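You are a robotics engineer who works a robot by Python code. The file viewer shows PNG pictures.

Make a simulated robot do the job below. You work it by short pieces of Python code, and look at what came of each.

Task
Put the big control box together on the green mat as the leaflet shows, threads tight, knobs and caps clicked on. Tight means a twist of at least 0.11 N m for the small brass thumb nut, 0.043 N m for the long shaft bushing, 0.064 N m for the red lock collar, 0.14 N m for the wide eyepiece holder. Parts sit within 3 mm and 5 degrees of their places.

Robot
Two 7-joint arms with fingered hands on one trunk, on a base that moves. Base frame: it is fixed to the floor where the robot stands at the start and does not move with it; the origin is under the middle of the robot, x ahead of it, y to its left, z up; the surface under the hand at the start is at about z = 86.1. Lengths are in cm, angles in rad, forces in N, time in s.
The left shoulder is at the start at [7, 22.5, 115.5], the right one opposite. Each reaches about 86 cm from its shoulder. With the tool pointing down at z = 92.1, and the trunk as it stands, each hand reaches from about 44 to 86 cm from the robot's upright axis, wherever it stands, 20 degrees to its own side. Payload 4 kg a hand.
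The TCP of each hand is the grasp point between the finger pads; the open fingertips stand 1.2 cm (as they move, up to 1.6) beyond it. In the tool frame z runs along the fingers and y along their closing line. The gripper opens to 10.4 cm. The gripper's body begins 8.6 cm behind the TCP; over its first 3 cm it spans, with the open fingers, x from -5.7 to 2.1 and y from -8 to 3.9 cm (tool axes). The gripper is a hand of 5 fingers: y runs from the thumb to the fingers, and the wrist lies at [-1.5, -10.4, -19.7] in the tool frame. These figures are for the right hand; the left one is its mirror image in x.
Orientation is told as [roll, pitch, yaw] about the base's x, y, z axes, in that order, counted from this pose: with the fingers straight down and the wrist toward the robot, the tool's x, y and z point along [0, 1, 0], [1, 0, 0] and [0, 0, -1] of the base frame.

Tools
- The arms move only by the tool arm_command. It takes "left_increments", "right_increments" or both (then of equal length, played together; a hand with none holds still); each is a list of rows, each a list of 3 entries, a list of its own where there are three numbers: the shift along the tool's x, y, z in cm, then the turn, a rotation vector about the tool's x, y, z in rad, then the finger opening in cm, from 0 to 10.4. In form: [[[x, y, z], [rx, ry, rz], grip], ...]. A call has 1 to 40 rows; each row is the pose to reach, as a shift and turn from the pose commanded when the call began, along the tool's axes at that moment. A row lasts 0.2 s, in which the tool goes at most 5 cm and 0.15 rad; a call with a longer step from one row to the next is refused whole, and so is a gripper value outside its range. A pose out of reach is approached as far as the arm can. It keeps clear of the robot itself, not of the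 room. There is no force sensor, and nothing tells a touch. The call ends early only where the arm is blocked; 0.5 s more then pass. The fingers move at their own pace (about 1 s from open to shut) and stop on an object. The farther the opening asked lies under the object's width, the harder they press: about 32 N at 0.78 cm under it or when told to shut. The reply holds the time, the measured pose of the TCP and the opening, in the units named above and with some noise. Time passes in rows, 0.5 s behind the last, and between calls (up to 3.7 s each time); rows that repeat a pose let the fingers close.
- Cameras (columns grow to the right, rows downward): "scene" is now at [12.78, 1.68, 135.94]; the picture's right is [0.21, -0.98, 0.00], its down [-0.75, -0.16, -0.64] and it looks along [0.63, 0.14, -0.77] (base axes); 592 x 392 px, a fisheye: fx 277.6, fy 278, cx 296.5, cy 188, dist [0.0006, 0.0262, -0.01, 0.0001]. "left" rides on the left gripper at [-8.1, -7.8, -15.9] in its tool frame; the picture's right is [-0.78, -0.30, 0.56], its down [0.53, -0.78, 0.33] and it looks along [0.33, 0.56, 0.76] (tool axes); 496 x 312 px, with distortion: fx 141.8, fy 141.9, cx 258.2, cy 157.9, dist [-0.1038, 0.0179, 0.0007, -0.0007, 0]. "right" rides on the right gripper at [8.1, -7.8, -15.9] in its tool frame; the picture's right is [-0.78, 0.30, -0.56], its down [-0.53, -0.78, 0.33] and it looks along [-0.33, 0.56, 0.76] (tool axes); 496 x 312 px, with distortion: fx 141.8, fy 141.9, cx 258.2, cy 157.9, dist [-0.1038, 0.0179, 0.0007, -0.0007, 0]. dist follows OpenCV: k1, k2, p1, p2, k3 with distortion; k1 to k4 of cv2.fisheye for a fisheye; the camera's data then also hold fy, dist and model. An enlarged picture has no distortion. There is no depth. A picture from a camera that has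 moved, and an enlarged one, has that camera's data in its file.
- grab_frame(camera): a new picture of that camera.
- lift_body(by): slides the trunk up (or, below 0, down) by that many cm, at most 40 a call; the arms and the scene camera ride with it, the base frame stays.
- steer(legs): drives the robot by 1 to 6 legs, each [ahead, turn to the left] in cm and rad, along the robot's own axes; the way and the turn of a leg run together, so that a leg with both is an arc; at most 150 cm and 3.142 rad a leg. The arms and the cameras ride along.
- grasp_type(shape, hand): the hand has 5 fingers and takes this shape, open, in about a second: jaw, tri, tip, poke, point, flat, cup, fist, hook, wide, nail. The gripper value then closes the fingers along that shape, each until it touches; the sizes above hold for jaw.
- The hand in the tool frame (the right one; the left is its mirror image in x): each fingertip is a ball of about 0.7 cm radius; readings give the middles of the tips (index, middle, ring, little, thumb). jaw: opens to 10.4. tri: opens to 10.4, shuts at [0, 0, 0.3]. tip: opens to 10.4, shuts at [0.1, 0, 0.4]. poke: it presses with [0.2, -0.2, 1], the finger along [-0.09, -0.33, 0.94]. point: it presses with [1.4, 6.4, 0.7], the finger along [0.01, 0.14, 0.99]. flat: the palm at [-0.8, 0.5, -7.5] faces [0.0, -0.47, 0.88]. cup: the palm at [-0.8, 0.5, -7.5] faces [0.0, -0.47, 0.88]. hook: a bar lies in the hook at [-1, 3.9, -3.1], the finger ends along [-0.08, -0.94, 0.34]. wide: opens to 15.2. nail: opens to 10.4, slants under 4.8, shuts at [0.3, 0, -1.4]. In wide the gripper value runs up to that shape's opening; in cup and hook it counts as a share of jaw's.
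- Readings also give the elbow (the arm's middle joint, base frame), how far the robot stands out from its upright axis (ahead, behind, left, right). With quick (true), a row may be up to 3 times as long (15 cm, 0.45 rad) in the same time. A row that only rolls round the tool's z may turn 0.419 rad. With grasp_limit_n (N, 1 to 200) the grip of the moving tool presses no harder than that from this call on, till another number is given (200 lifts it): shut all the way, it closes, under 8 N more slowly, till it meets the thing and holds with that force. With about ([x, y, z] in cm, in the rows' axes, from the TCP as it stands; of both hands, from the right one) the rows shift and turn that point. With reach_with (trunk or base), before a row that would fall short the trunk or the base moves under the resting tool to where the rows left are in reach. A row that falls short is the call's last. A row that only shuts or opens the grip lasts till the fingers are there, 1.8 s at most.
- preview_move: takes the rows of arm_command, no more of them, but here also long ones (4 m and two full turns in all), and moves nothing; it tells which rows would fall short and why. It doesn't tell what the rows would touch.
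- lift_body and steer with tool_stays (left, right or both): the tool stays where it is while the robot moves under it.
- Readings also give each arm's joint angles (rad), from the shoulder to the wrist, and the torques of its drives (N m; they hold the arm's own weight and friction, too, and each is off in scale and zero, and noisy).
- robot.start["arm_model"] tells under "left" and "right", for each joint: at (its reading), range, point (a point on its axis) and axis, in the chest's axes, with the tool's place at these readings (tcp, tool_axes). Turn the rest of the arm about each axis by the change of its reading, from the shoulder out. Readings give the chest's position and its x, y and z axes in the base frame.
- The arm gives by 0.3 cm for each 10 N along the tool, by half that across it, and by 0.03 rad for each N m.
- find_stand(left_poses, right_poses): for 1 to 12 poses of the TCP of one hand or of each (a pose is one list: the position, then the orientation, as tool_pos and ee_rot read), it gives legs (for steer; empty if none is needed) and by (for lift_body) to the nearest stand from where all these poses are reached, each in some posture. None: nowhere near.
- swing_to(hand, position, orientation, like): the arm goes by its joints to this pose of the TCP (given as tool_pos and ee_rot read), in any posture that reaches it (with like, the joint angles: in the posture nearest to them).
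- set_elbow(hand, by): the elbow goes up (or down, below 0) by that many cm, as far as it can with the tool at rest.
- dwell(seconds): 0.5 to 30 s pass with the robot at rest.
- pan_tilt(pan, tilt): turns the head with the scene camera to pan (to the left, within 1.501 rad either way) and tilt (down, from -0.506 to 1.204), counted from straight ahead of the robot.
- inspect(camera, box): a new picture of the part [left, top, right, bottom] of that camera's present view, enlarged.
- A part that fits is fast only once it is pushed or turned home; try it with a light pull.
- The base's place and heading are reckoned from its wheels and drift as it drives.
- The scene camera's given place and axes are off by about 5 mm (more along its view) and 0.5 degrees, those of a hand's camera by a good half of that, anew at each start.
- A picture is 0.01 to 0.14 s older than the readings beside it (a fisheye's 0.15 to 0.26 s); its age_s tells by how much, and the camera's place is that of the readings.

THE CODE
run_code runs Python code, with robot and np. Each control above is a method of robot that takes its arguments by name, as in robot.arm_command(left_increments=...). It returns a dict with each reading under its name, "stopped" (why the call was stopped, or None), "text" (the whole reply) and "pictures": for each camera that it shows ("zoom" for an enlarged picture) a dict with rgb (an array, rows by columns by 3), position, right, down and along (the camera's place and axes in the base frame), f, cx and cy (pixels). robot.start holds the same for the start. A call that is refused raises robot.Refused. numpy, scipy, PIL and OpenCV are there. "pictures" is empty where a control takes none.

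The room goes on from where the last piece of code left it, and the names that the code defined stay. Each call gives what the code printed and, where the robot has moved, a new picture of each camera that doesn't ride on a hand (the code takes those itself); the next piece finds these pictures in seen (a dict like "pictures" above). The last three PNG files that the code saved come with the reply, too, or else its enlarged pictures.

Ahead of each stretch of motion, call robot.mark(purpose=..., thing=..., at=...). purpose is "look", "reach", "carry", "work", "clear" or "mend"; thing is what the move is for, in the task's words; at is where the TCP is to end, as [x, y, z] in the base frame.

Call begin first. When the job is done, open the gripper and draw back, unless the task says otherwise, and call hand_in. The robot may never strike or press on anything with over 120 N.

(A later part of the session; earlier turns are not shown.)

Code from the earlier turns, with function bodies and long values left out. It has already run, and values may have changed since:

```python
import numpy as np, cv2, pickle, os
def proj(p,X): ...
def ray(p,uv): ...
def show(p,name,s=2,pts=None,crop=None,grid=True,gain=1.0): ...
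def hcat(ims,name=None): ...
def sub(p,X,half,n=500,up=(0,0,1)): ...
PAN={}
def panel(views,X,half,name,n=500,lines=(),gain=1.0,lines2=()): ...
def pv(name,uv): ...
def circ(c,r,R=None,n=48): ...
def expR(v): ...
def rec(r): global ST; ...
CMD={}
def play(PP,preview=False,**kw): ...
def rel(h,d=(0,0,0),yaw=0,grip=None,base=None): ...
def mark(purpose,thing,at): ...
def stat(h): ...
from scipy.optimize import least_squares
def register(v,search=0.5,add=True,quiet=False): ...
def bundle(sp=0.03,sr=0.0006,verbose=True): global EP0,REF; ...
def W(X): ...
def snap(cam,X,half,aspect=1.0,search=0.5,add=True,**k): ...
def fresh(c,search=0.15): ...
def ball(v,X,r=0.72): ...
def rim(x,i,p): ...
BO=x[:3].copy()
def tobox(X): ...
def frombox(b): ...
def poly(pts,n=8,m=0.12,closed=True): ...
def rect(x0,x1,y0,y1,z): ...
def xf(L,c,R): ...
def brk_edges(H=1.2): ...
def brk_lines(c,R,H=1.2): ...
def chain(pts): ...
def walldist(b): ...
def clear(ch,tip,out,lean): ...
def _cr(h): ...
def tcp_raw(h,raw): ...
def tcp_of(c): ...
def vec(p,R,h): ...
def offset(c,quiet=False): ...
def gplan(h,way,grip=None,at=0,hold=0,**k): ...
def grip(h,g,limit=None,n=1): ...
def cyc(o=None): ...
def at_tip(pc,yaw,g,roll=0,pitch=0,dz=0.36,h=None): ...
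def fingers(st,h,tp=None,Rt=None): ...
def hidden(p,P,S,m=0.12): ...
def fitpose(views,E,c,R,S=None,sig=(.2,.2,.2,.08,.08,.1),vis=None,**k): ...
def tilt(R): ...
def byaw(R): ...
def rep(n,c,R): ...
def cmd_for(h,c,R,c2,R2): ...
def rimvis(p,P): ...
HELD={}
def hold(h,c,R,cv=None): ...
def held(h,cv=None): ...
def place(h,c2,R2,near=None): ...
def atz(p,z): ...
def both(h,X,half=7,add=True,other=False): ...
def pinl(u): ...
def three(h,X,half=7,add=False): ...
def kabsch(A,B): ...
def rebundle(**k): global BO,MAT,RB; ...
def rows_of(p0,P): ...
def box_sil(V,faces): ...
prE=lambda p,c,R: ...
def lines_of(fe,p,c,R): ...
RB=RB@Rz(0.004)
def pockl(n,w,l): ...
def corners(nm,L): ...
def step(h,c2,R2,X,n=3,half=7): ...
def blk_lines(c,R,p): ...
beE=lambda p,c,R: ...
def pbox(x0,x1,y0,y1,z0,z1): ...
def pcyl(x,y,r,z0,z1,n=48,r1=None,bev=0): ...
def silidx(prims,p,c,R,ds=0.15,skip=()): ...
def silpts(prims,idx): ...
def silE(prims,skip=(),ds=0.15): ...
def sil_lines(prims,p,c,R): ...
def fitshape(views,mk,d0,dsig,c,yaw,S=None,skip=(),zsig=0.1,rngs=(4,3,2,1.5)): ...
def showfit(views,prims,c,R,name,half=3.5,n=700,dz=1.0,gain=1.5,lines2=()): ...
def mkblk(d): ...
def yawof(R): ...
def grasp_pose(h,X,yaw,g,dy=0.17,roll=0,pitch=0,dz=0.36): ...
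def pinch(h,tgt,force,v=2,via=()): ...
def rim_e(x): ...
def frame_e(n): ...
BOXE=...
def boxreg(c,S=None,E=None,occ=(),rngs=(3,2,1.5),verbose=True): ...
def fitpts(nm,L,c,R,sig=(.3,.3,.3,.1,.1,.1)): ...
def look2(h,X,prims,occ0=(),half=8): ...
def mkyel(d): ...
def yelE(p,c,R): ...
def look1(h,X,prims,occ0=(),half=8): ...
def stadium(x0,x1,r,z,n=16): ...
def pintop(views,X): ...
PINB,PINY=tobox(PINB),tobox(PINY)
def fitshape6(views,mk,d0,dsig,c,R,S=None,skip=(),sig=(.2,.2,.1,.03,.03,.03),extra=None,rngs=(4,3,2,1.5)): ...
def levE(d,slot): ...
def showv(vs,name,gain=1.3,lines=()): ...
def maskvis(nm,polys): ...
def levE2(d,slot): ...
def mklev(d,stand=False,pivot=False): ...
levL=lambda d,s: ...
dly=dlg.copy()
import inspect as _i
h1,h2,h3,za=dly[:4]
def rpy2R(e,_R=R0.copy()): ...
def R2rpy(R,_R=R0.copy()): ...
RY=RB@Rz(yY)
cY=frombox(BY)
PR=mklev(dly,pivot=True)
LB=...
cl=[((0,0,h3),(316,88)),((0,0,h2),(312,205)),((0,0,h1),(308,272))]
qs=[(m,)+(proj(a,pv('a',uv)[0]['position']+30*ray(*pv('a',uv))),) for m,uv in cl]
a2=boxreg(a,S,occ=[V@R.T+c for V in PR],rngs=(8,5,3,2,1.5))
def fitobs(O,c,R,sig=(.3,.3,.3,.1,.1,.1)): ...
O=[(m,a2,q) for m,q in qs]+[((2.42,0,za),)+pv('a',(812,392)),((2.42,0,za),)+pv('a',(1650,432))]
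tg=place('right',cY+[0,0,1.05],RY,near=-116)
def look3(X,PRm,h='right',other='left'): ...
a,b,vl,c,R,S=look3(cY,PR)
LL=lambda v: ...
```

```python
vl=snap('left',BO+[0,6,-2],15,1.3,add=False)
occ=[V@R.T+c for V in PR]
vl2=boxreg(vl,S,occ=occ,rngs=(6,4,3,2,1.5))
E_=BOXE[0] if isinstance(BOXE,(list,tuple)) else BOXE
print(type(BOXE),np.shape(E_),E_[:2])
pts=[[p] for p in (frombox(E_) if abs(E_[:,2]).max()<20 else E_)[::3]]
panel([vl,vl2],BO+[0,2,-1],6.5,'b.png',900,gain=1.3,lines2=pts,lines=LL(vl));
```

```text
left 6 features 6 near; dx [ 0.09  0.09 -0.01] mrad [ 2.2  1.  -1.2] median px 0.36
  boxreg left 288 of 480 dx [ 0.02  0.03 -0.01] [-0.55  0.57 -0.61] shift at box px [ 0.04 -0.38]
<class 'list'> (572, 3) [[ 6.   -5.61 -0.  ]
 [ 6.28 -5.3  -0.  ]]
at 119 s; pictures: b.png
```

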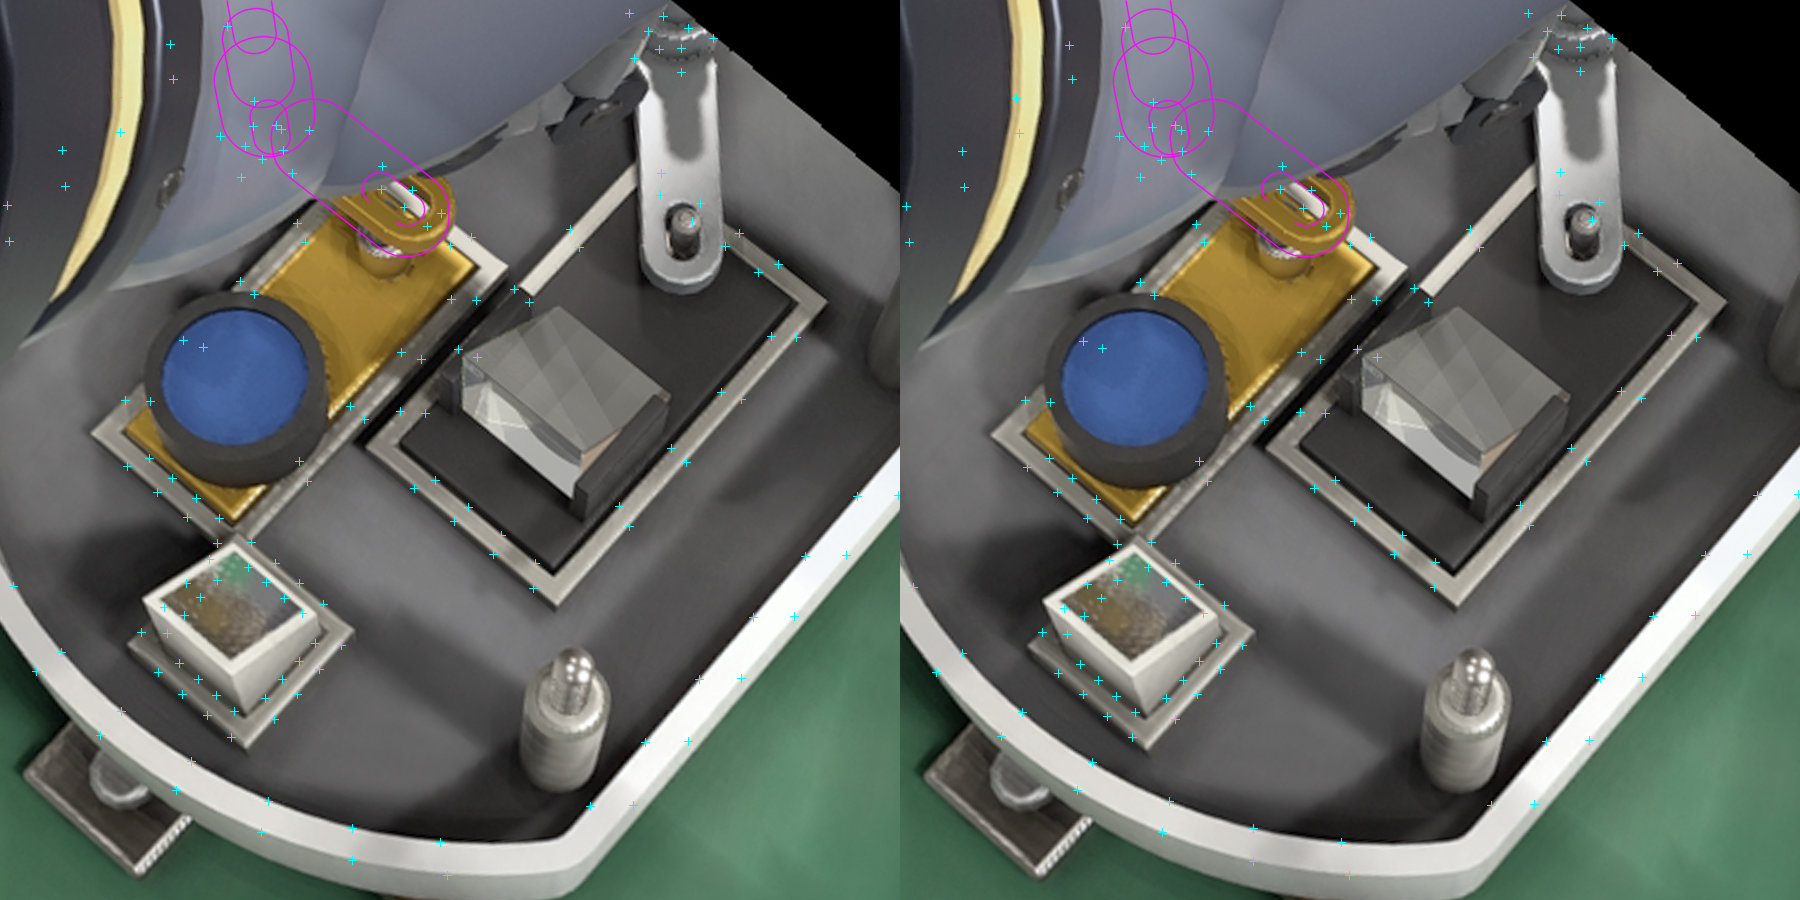

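```python
vl=vl2
X=c+R@[2.3,0,.3]
hcat([panel([b,vl],X,1.5,'a.png',600,gain=1.3),panel([a],c+[0,0,1.8],2.6,'d.png',600,gain=1.3)],'b.png')
hcat([panel([v],X,1.5,None,600,gain=1.3,lines=LL(v),lines2=[[frombox(PINY)],circ(frombox(np.array(PINY)+[0,0,-.65]),.38)]) for v in (b,vl)],'c.png')
```

```text
at 119 s; pictures: d.png, b.png, c.png
```

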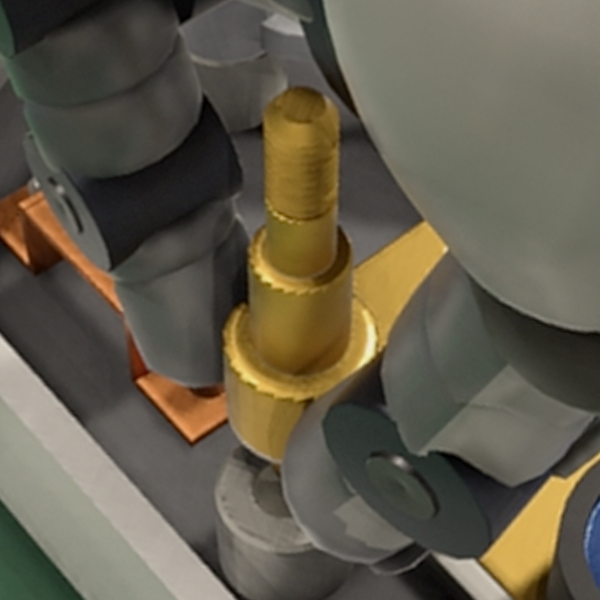

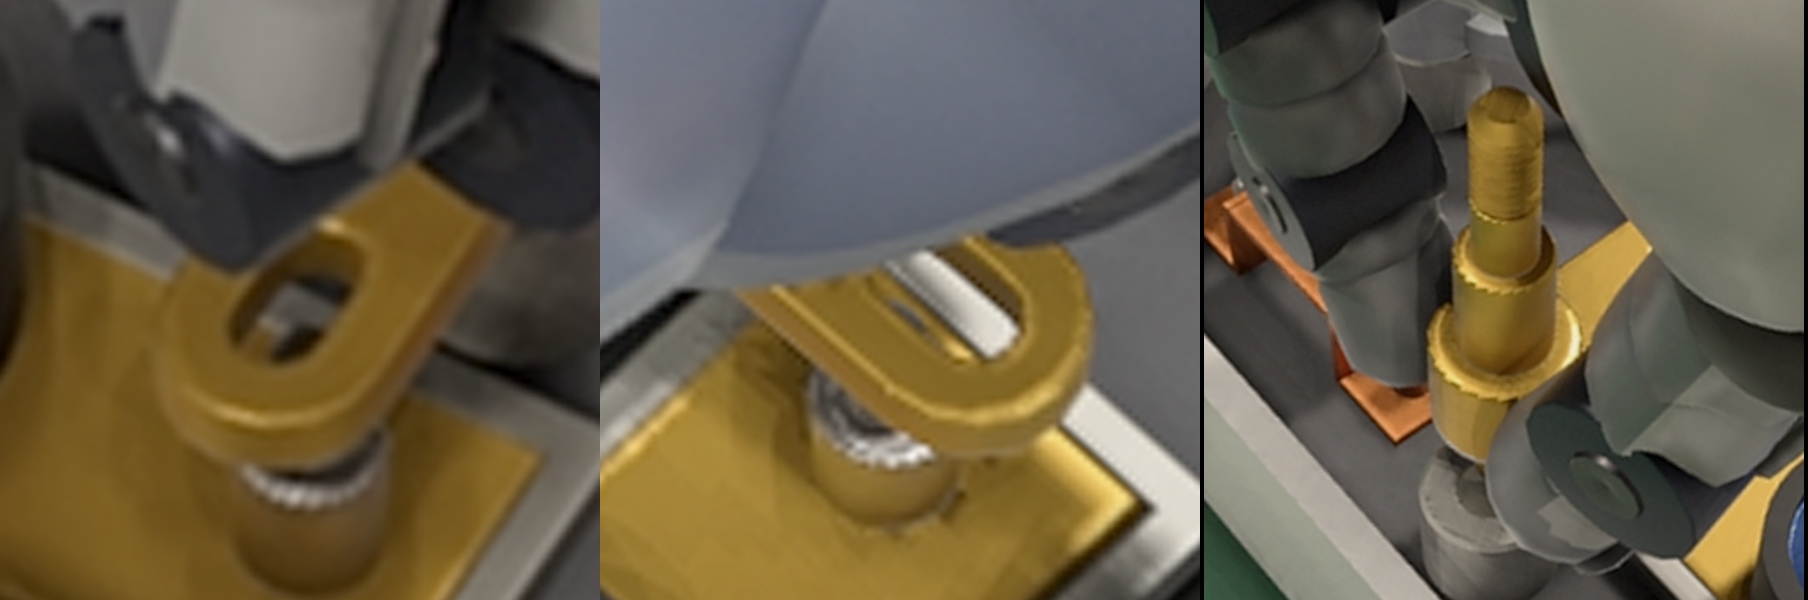

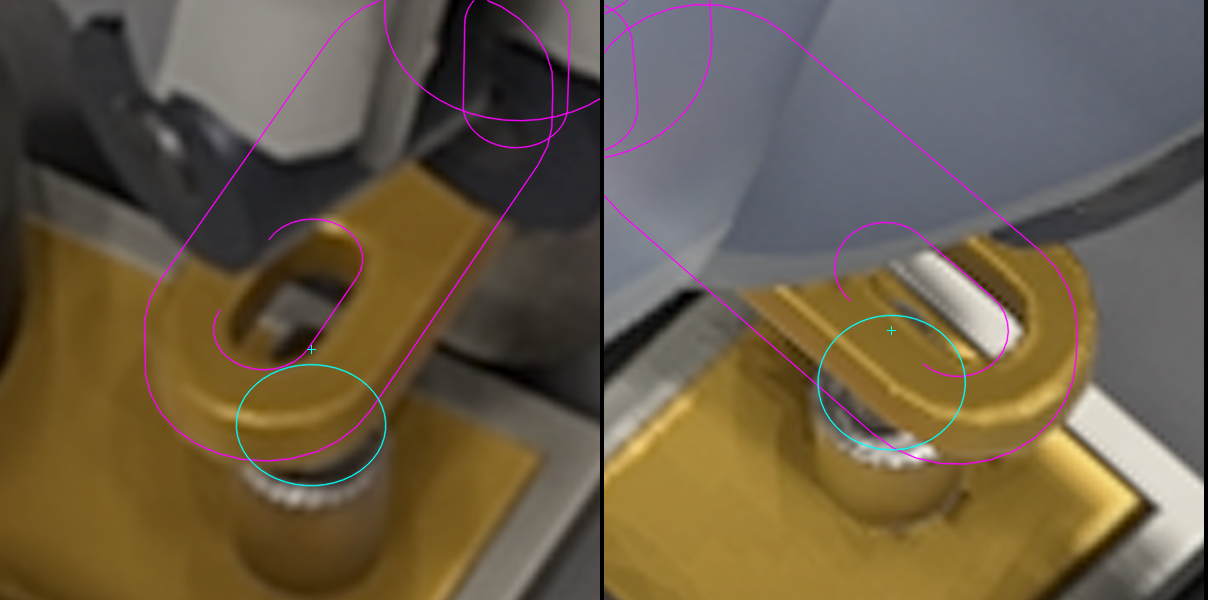

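```python
sc=c+R@[2.42,0,za]; vs,n=PAN['a']
q1=proj(vs[0],sc)+[15,3]; q2=proj(vs[1],sc)+[20,-17]
O=[((0,0,h3),)+pv('d',(301,104)),((0,0,h2),)+pv('d',(300,255)),((0,0,h1),)+pv('d',(300,345)),((2.42,0,za),vs[0],q1),((2.42,0,za),vs[1],q2)]
c2,R2=fitobs(O,c,R,sig=(.15,.15,.15,.04,.04,.06)); rep('fit',c2,R2); print('pivot tip',tobox(c2+R2@[0,0,-.8]),'slot',tobox(c2+R2@[2.42,0,.19]))
hcat([panel([a],c+[0,0,1.0],2.6,None,700,gain=1.3,lines=sil_lines(PR,a,c2,R2),lines2=LB[:2])]+[panel([v],X,1.5,None,700,gain=1.3,lines=sil_lines(PR,v,c2,R2),lines2=[[frombox(PINY)]]) for v in (b,)],'c.png')
```

```text
res mm [0.2 0.1 0.4 0.2 0.3]
fit box pos [-0.05  4.24  0.31] yaw -85.67 lean (u,v) deg [ 1.   -0.41]
pivot tip [-0.06  4.25 -0.49] slot [0.14 1.83 0.48]
at 119 s; pictures: c.png
```

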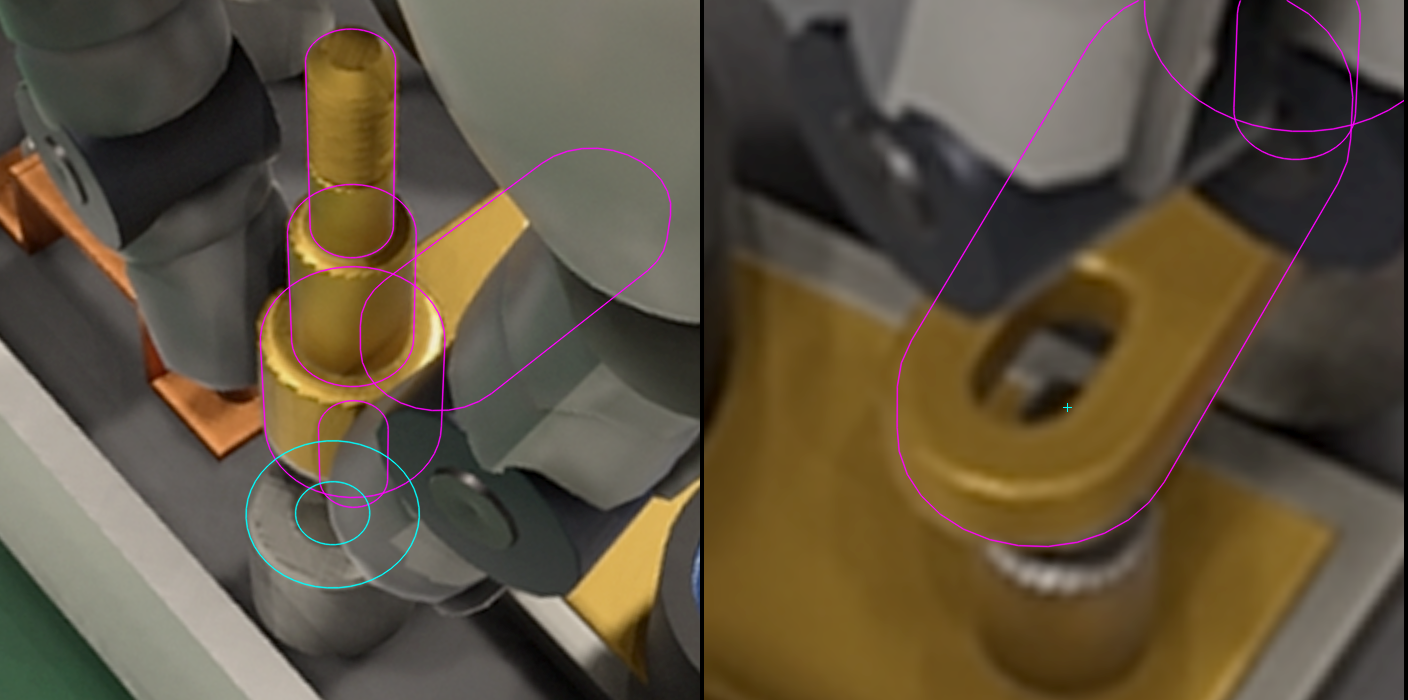

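```python
c,R=c2,expR(np.radians([0,0,-1.0]))@R2; hold('right',c,R,a)
t1=place('right',cY+[0,0,1.0],RY,near=-116); t2=place('right',cY+[0,0,0.45],RY,near=-116); print(t1[:3]-CMD['right'][:3],np.degrees(t1[3:6]))
mark('work','brass lever',place('right',cY,RY,near=-116))
play({'right':np.array([t1,t1,(t1+t2)/2,t2,t2])}); stat('right')
def look3(X,PRm,h='right',other='left'):
    a=snap(h,BO+[2,0,0],13,1.2,add=False); b=snap('scene',BO,10,1.3,add=False); vl=snap(other,BO+[0,6,-2],15,1.3,add=False)
    c,R=held(h,a); S=fingers(ST,h,*tcp_of(a)); occ=[V@R.T+c for V in PRm]
    a=boxreg(a,S,occ=occ,rngs=(8,5,3,2,1.5)); b=boxreg(b,S,occ=occ); vl=boxreg(vl,S,occ=occ,rngs=(6,4,3,2,1.5)); offset(a); c,R=held(h,a); rep('pred',c,R)
    return a,b,vl,c,R,S
a,b,vl,c,R,S=look3(cY,PR)
X=c+R@[2.0,0,.3]
def lv(name='c.png'):
    hcat([panel([a],c+[0,0,1.0],2.8,None,620,gain=1.3,lines=sil_lines(PR,a,c,R),lines2=LB[:2])]+[panel([v],X,1.8,None,620,gain=1.3,lines=LL(v),lines2=[[frombox(PINY)]]) for v in (b,vl)],name)
lv()
```

```text
[ 0.13 -0.11 -0.15] [   2.     -3.77 -114.83]
right t 120.5 pos [51.32, 5.93, 90.89] rot [0.033, -0.062, -2.007] gap 1.0 | cmd [51.32  5.96 90.62] [   2.    -3.8 -114.8] 0.0
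   q [1.789, 0.03, -2.105, 1.279, -1.047, 1.845, 0.236] tips [[0.1, 0.93, 0.31], [-0.8, -0.3, -5.89], [-2.39, -0.3, -6.52], [-3.66, -0.57, -7.03], [0.03, -1.28, 0.33]] chest [2.96, 0.39, 115.58]
too few 2
scene 3 features 3 near; dx [ 0.04 -0.05 -0.07] mrad [ 0.4 -0.8 -1.7] median px 0.25
left 5 features 5 near; dx [ 0.05  0.1  -0.01] mrad [ 1.6 -0.2 -1.3] median px 0.29
  boxreg right 213 of 396 dx [-0.13  0.03  0.08] [-0.15  0.11 -0.8 ] shift at box px [-2.74  6.48]
  boxreg scene 347 of 496 dx [-0.   -0.14  0.07] [1.22 0.7  2.57] shift at box px [ 0.27 -0.2 ]
  boxreg left 304 of 481 dx [ 0.06  0.01 -0.01] [ 0.09  1.71 -0.42] shift at box px [ 0.16 -0.44]
right seen-cmd [ 0.1  -0.06  0.23] [-0.    0.21 -0.21]  raw-cmd [ 0.23 -0.09  0.16] [ 0.    0.22 -0.17]
pred box pos [ 0.06  4.45 -0.15] yaw -89.3 lean (u,v) deg [0.32 0.06]
at 121 s; pictures: scene, c.png
```

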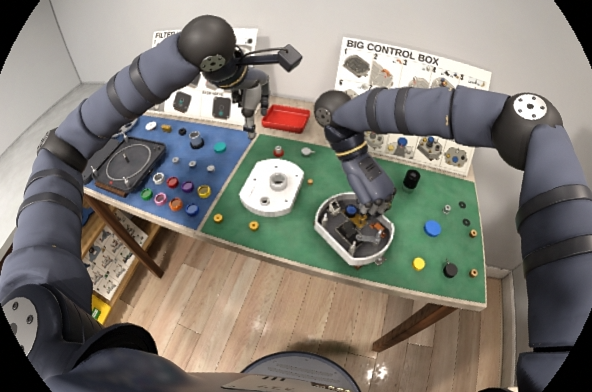

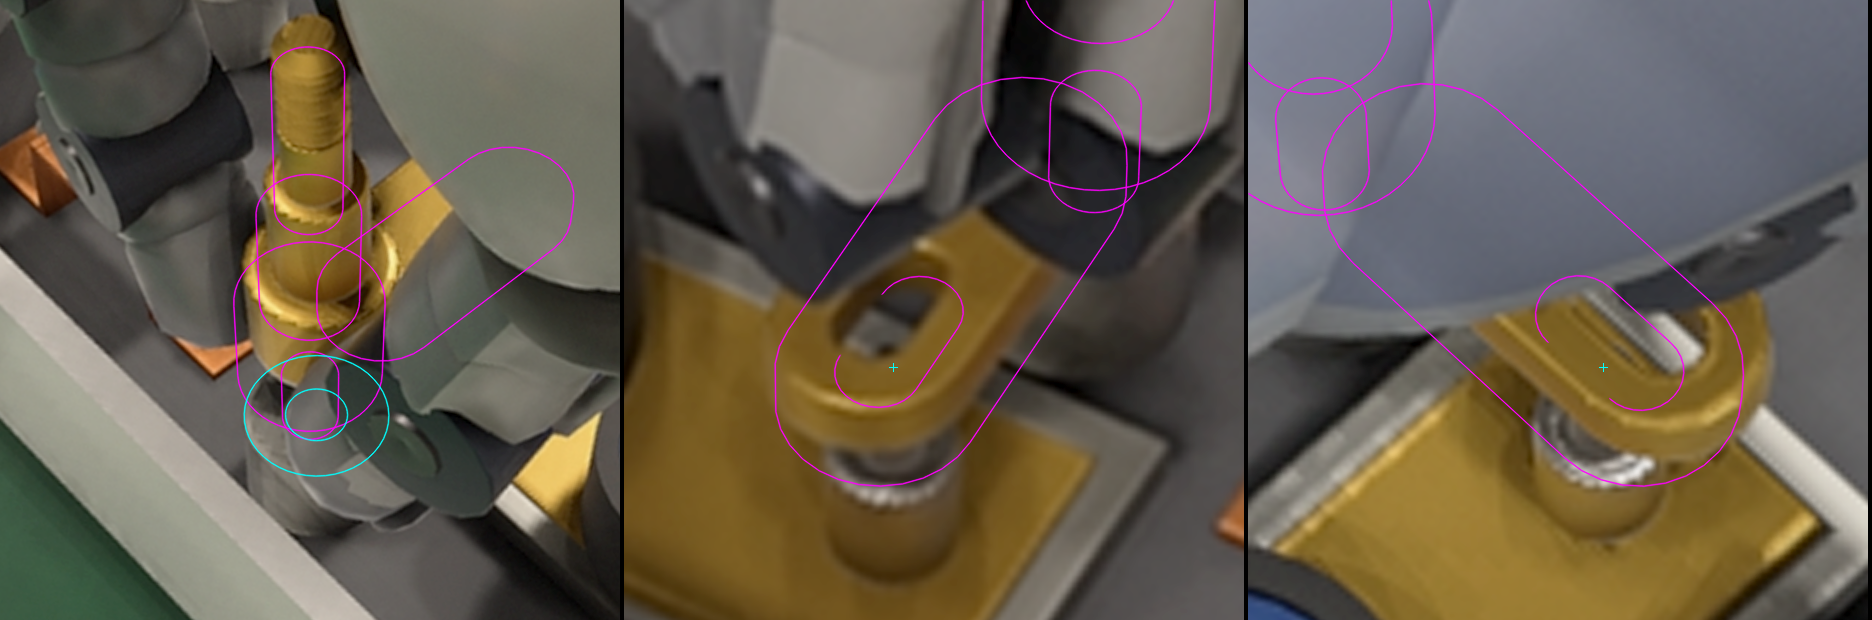

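```python
hcat([panel([b,vl],X,1.5,'a.png',600,gain=1.3),panel([a],c+[0,0,1.6],2.9,'d.png',900,gain=1.5)[:600,150:750]],'b.png')
vs,n=PAN['a']; print([proj(v,c+R@[2.42,0,za]) for v in vs])
hcat([panel([v],X,1.5,None,600,gain=1.3,lines=LL(v)) for v in (b,vl)],'c.png')
```

```text
[array([259.01, 336.18]), array([359.36, 337.49])]
at 121 s; pictures: d.png, b.png, c.png
```

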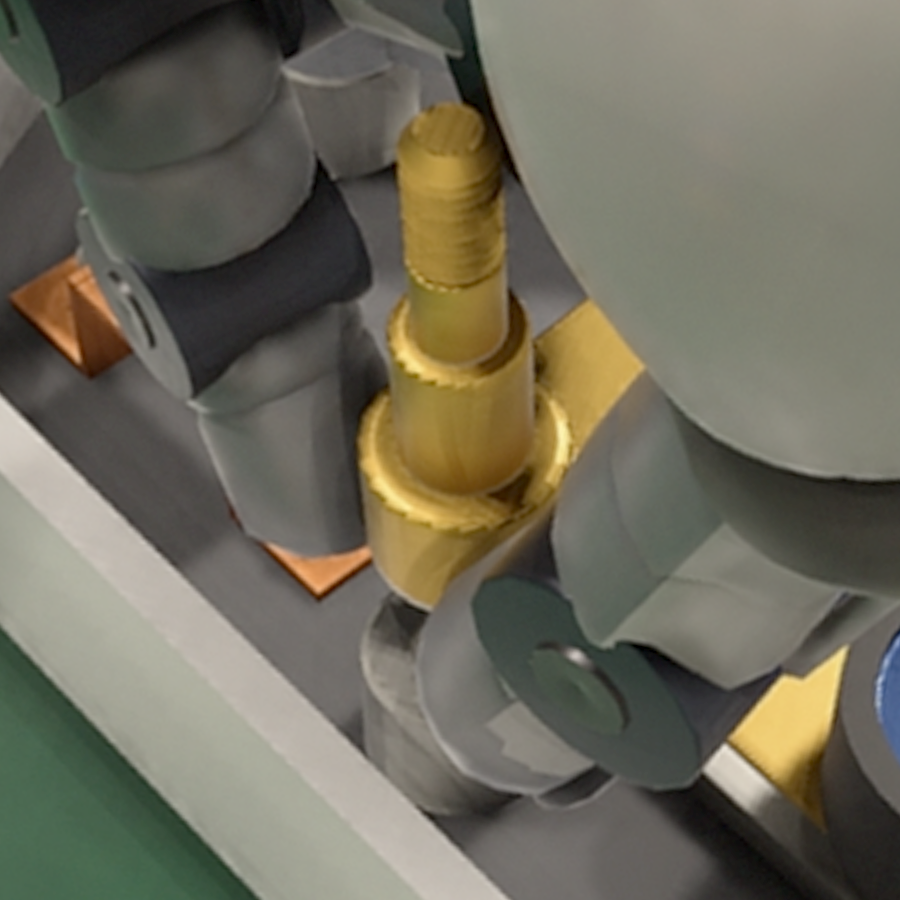

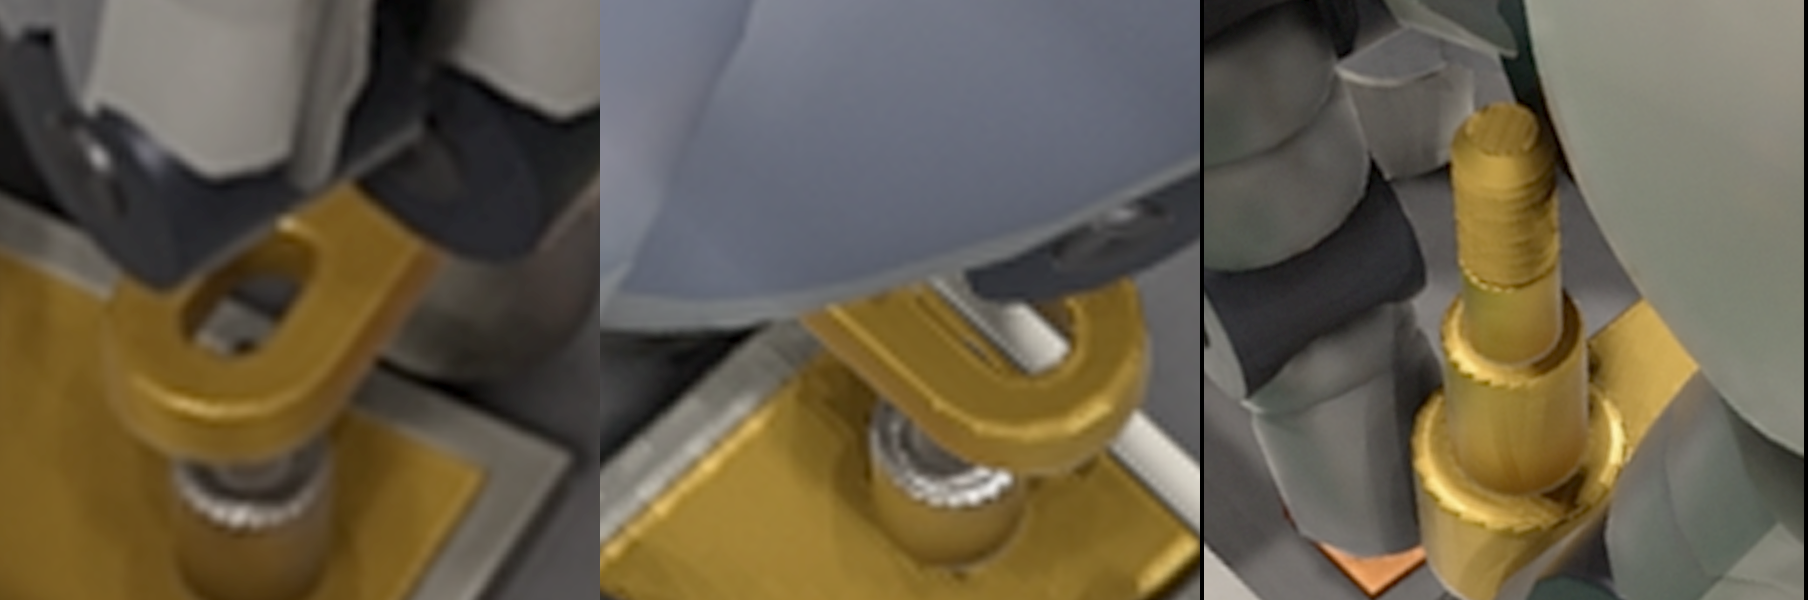

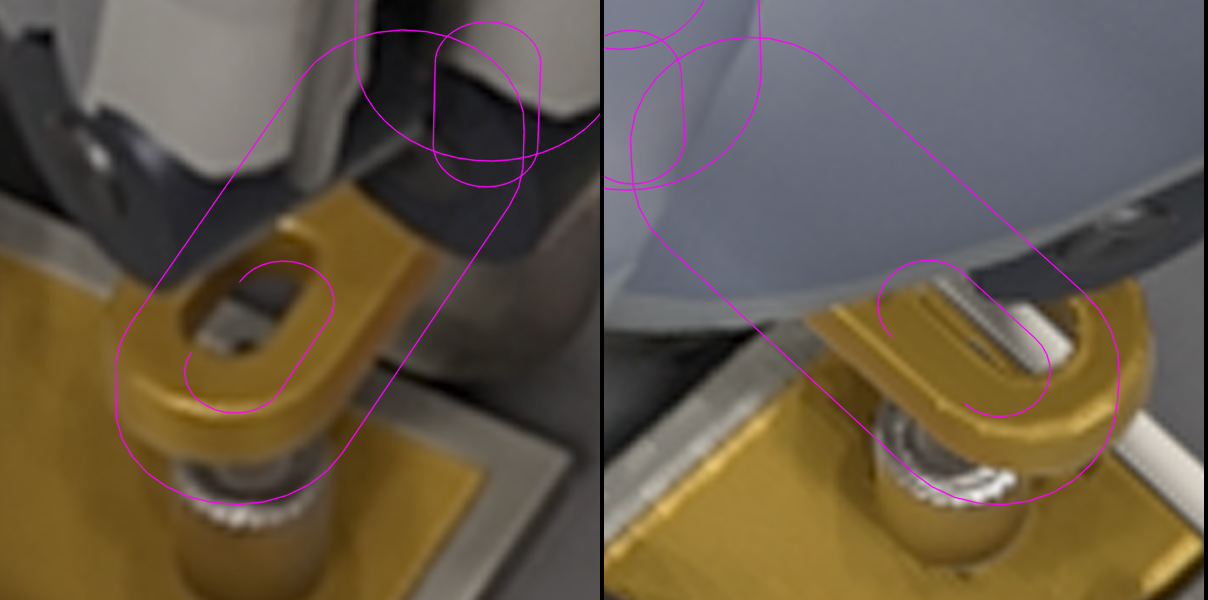

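```python
O=[((0,0,h3),)+pv('d',(448,130)),((0,0,h2),)+pv('d',(459,337)),((0,0,h1),)+pv('d',(466,455)),((2.42,0,za),vs[0],np.array([253,293.])),((2.42,0,za),vs[1],np.array([392,297.]))]
c2,R2=fitobs(O,c,R,sig=(.25,.25,.4,.1,.1,.08)); rep('fit',c2,R2); print('pivot tip',tobox(c2+R2@[0,0,-.8]),'slot',tobox(c2+R2@[2.42,0,.19]))
print('in tool',tcp_of(a)[1].T@(c2-tcp_of(a)[0]),HELD['right'][0])
c,R=c2,R2
lv()
```

```text
res mm [0.2 0.2 0.3 0.3 0.3]
fit box pos [-0.03  4.3   0.25] yaw -85.68 lean (u,v) deg [0.6  2.89]
pivot tip [-0.04  4.26 -0.55] slot [0.15 1.9  0.56]
in tool [-0.13 -0.29  0.47] [ 0.   -0.22  0.88]
at 121 s; pictures: c.png
```

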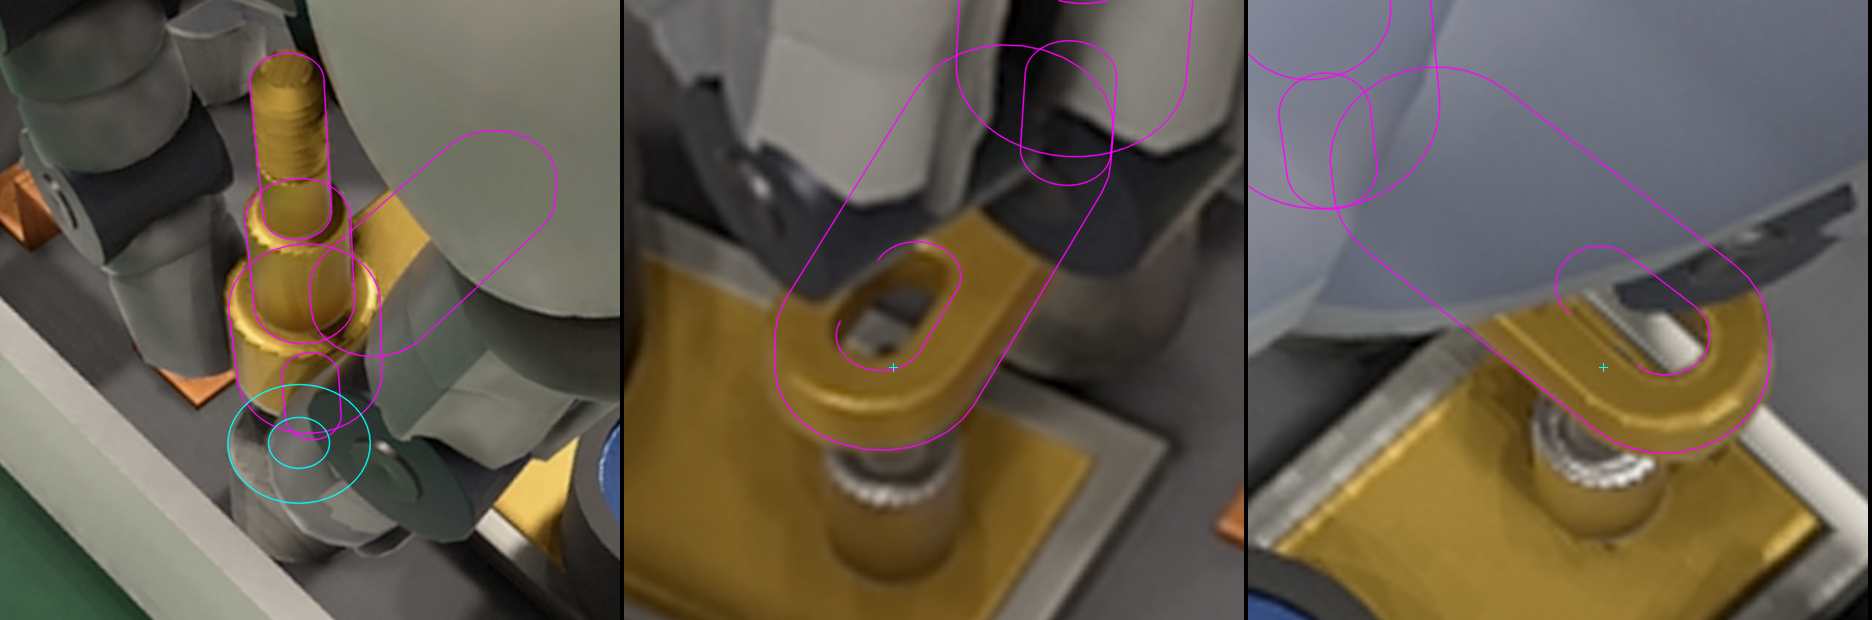

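```python
hold('right',c,R,a)
PR=mklev(dly)+[pcyl(0,0,.27,-1.1,0.05,bev=.08)]
t1=rel('right',(0,0,0.48)); t1[:3]+=RB@[0.03,0.06,0]
mark('mend','brass lever',t1)
play({'right':np.array([t1,t1])}); stat('right')
a,b,vl,c,R,S=look3(cY,PR)
X=c+R@[2.0,0,.3]
panel([a],c+[0,0,1.6],2.9,'d.png',900,gain=1.5,lines=[[c+R@[0,0,z]] for z in (h1,h2,h3)])
vs=[sub(v,X,1.5,600) for v in (b,vl)]; print([proj(v,c+R@[2.42,0,za]) for v in vs],[proj(PAN['d'][0][0],c+R@[0,0,z]) for z in (h3,h2,h1)])
hcat([panel([v],X,1.5,None,600,gain=1.3,lines=LL(v)) for v in (b,vl)],'c.png')
```

```text
right t 121.1 pos [51.37, 5.79, 91.0] rot [0.032, -0.063, -2.008] gap 0.82 | cmd [51.36  5.9  91.1 ] [   2.    -3.8 -114.8] 0.0
   q [1.792, 0.031, -2.105, 1.279, -1.045, 1.85, 0.232] tips [[0.08, 1.0, 0.38], [-0.8, -0.3, -5.89], [-2.39, -0.3, -6.52], [-3.66, -0.57, -7.03], [-0.02, -1.24, 0.32]] chest [3.0, 0.39, 115.56]
too few 2
scene 3 features 3 near; dx [ 0.02 -0.05 -0.06] mrad [ 0.5 -0.7 -1.6] median px 0.26
left 5 features 5 near; dx [ 0.06  0.09 -0.01] mrad [ 1.8 -0.1 -1.2] median px 0.29
  boxreg right 221 of 398 dx [-0.04 -0.04 -0.05] [ 1.2  -1.55 -0.5 ] shift at box px [ 0.4  -1.68]
  boxreg scene 343 of 498 dx [-0.03 -0.13  0.07] [1.16 0.34 2.51] shift at box px [ 0.26 -0.21]
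  boxreg left 310 of 483 dx [ 0.03  0.02 -0.01] [-0.35  0.83 -0.51] shift at box px [ 0.13 -0.33]
right seen-cmd [ 0.13 -0.08 -0.11] [-0.11  0.15 -0.17]  raw-cmd [ 0.15 -0.06 -0.04] [-0.16  0.05 -0.14]
pred box pos [0.   4.41 0.39] yaw -85.64 lean (u,v) deg [0.53 3.  ]
[array([265.04, 333.82]), array([362.07, 329.8 ])] [array([416.37, 181.01]), array([432.29, 379.83]), array([441.48, 494.63])]
at 121 s; pictures: scene, d.png, c.png
```

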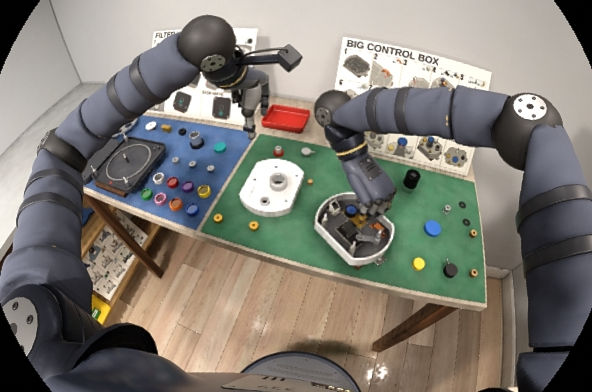

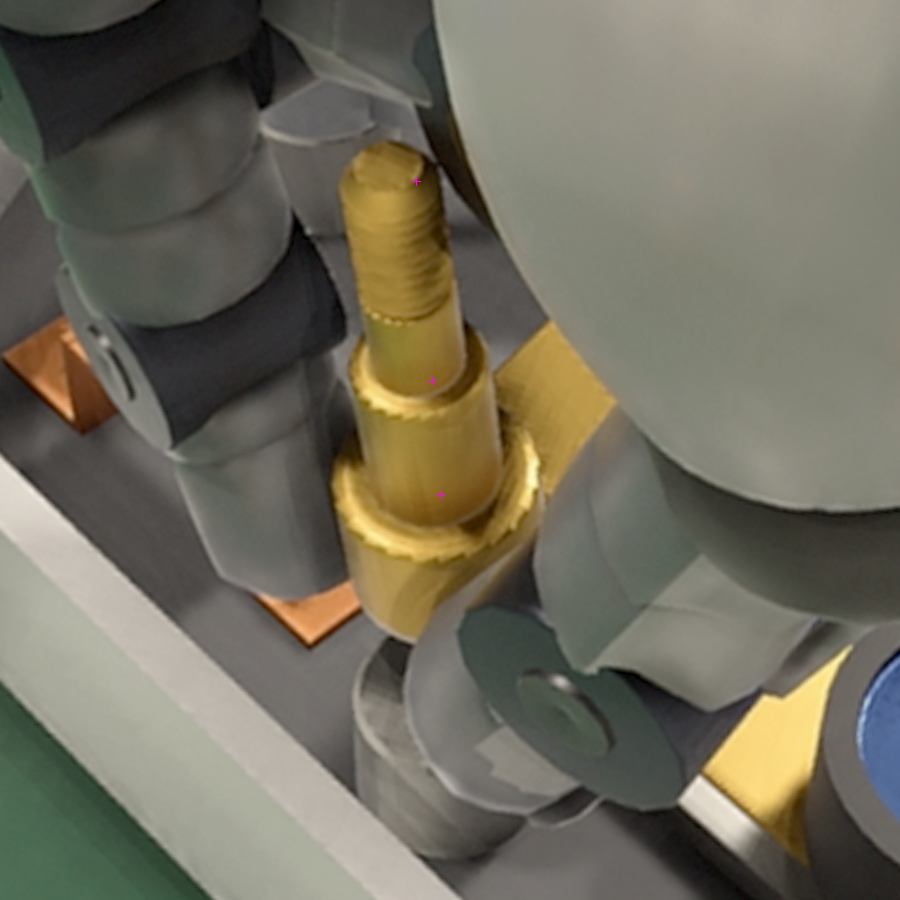

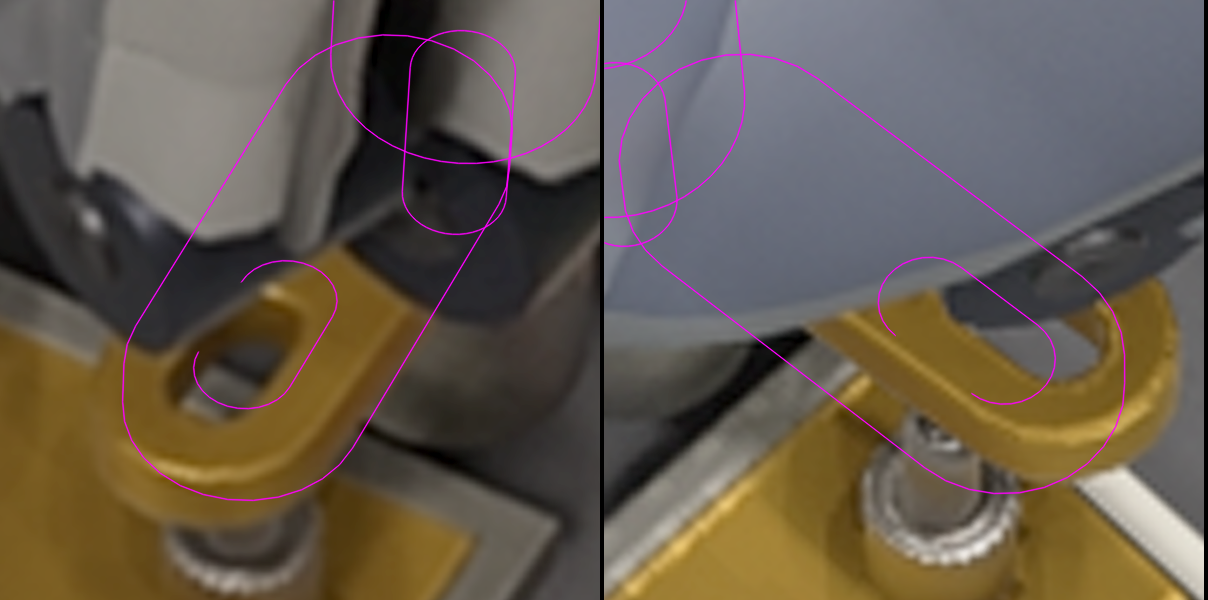

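```python
O=[((0,0,h3),)+pv('d',(388,166)),((0,0,h2),)+pv('d',(418,372)),((0,0,h1),)+pv('d',(436,488)),((2.42,0,za),vs[0],np.array([238,359.])),((2.42,0,za),vs[1],np.array([417,308.]))]
c2,R2=fitobs(O,c,R,sig=(.3,.3,.4,.15,.15,.1)); rep('fit',c2,R2); print('pivot tip',tobox(c2+R2@[0,0,-1.1]),'slot',tobox(c2+R2@[2.42,0,.19]))
tp,Rt=tcp_of(a); print('in tool',Rt.T@(c2-tp),HELD['right'][0],np.degrees((Rt.T@R2)[:2,2]))
c,R=c2,R2
tb=[tp+Rt@np.array(t) for t in np.array(ST['right_fingertips'])[[0,4]]]; print('tips in lever frame',[R.T@(t-c) for t in tb])
lv()
```

```text
res mm [0.6 0.5 0.9 1.5 1.4]
fit box pos [0.09 4.19 0.34] yaw -85.6 lean (u,v) deg [2.39 6.56]
pivot tip [ 0.05  4.07 -0.75] slot [0.28 1.82 0.8 ]
in tool [-0.35 -0.21  0.51] [-0.13 -0.29  0.47] [8.41 6.03]
tips in lever frame [array([-0.31,  1.21,  0.32]), array([-0.37, -1.03,  0.13])]
at 121 s; pictures: c.png
```

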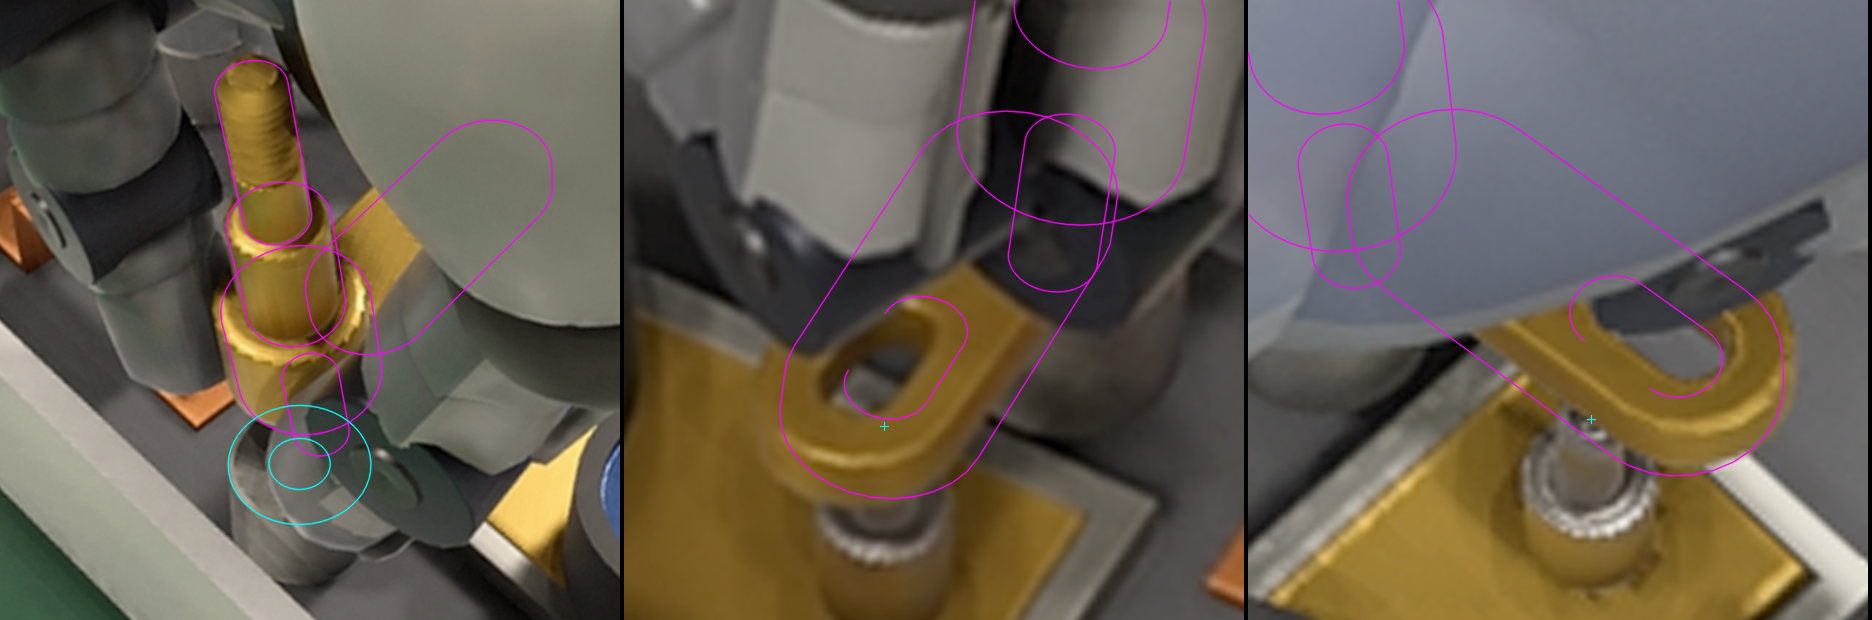

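```python
hold('right',c,R,a)
a,b,vl,c,R,S=look3(cY,PR)
X=c+R@[2.0,0,.3]
panel([a],c+[0,0,1.2],3.2,'d.png',900,gain=1.5,lines=[[c+R@[0,0,z]] for z in (h1,h2,h3)],lines2=LB)
vs=[sub(v,X,1.5,600) for v in (b,vl)]; print([proj(v,c+R@[2.42,0,za]) for v in vs],[proj(PAN['d'][0][0],c+R@[0,0,z]) for z in (h3,h2,h1)])
hcat([panel([v],X,1.5,None,600,gain=1.3,lines=LL(v)) for v in (b,vl)],'c.png')
```

```text
too few 2
scene 3 features 3 near; dx [ 0.02 -0.05 -0.06] mrad [ 0.5 -0.7 -1.6] median px 0.26
left 5 features 5 near; dx [ 0.06  0.09 -0.01] mrad [ 1.8 -0.1 -1.2] median px 0.29
  boxreg right 219 of 398 dx [-0.04 -0.04 -0.05] [ 1.25 -1.6  -0.48] shift at box px [ 0.4  -1.68]
  boxreg scene 343 of 496 dx [-0.03 -0.14  0.07] [1.19 0.33 2.52] shift at box px [ 0.26 -0.21]
  boxreg left 309 of 486 dx [ 0.04  0.02 -0.01] [-0.35  0.86 -0.54] shift at box px [ 0.12 -0.33]
right seen-cmd [ 0.13 -0.08 -0.11] [-0.11  0.15 -0.17]  raw-cmd [ 0.15 -0.06 -0.04] [-0.16  0.05 -0.14]
pred box pos [0.09 4.19 0.34] yaw -85.6 lean (u,v) deg [2.4  6.56]
[array([267.52, 329.68]), array([361.74, 324.41])] [array([373.  , 176.17]), array([409.78, 355.49]), array([431.  , 458.96])]
at 121 s; pictures: d.png, c.png
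```

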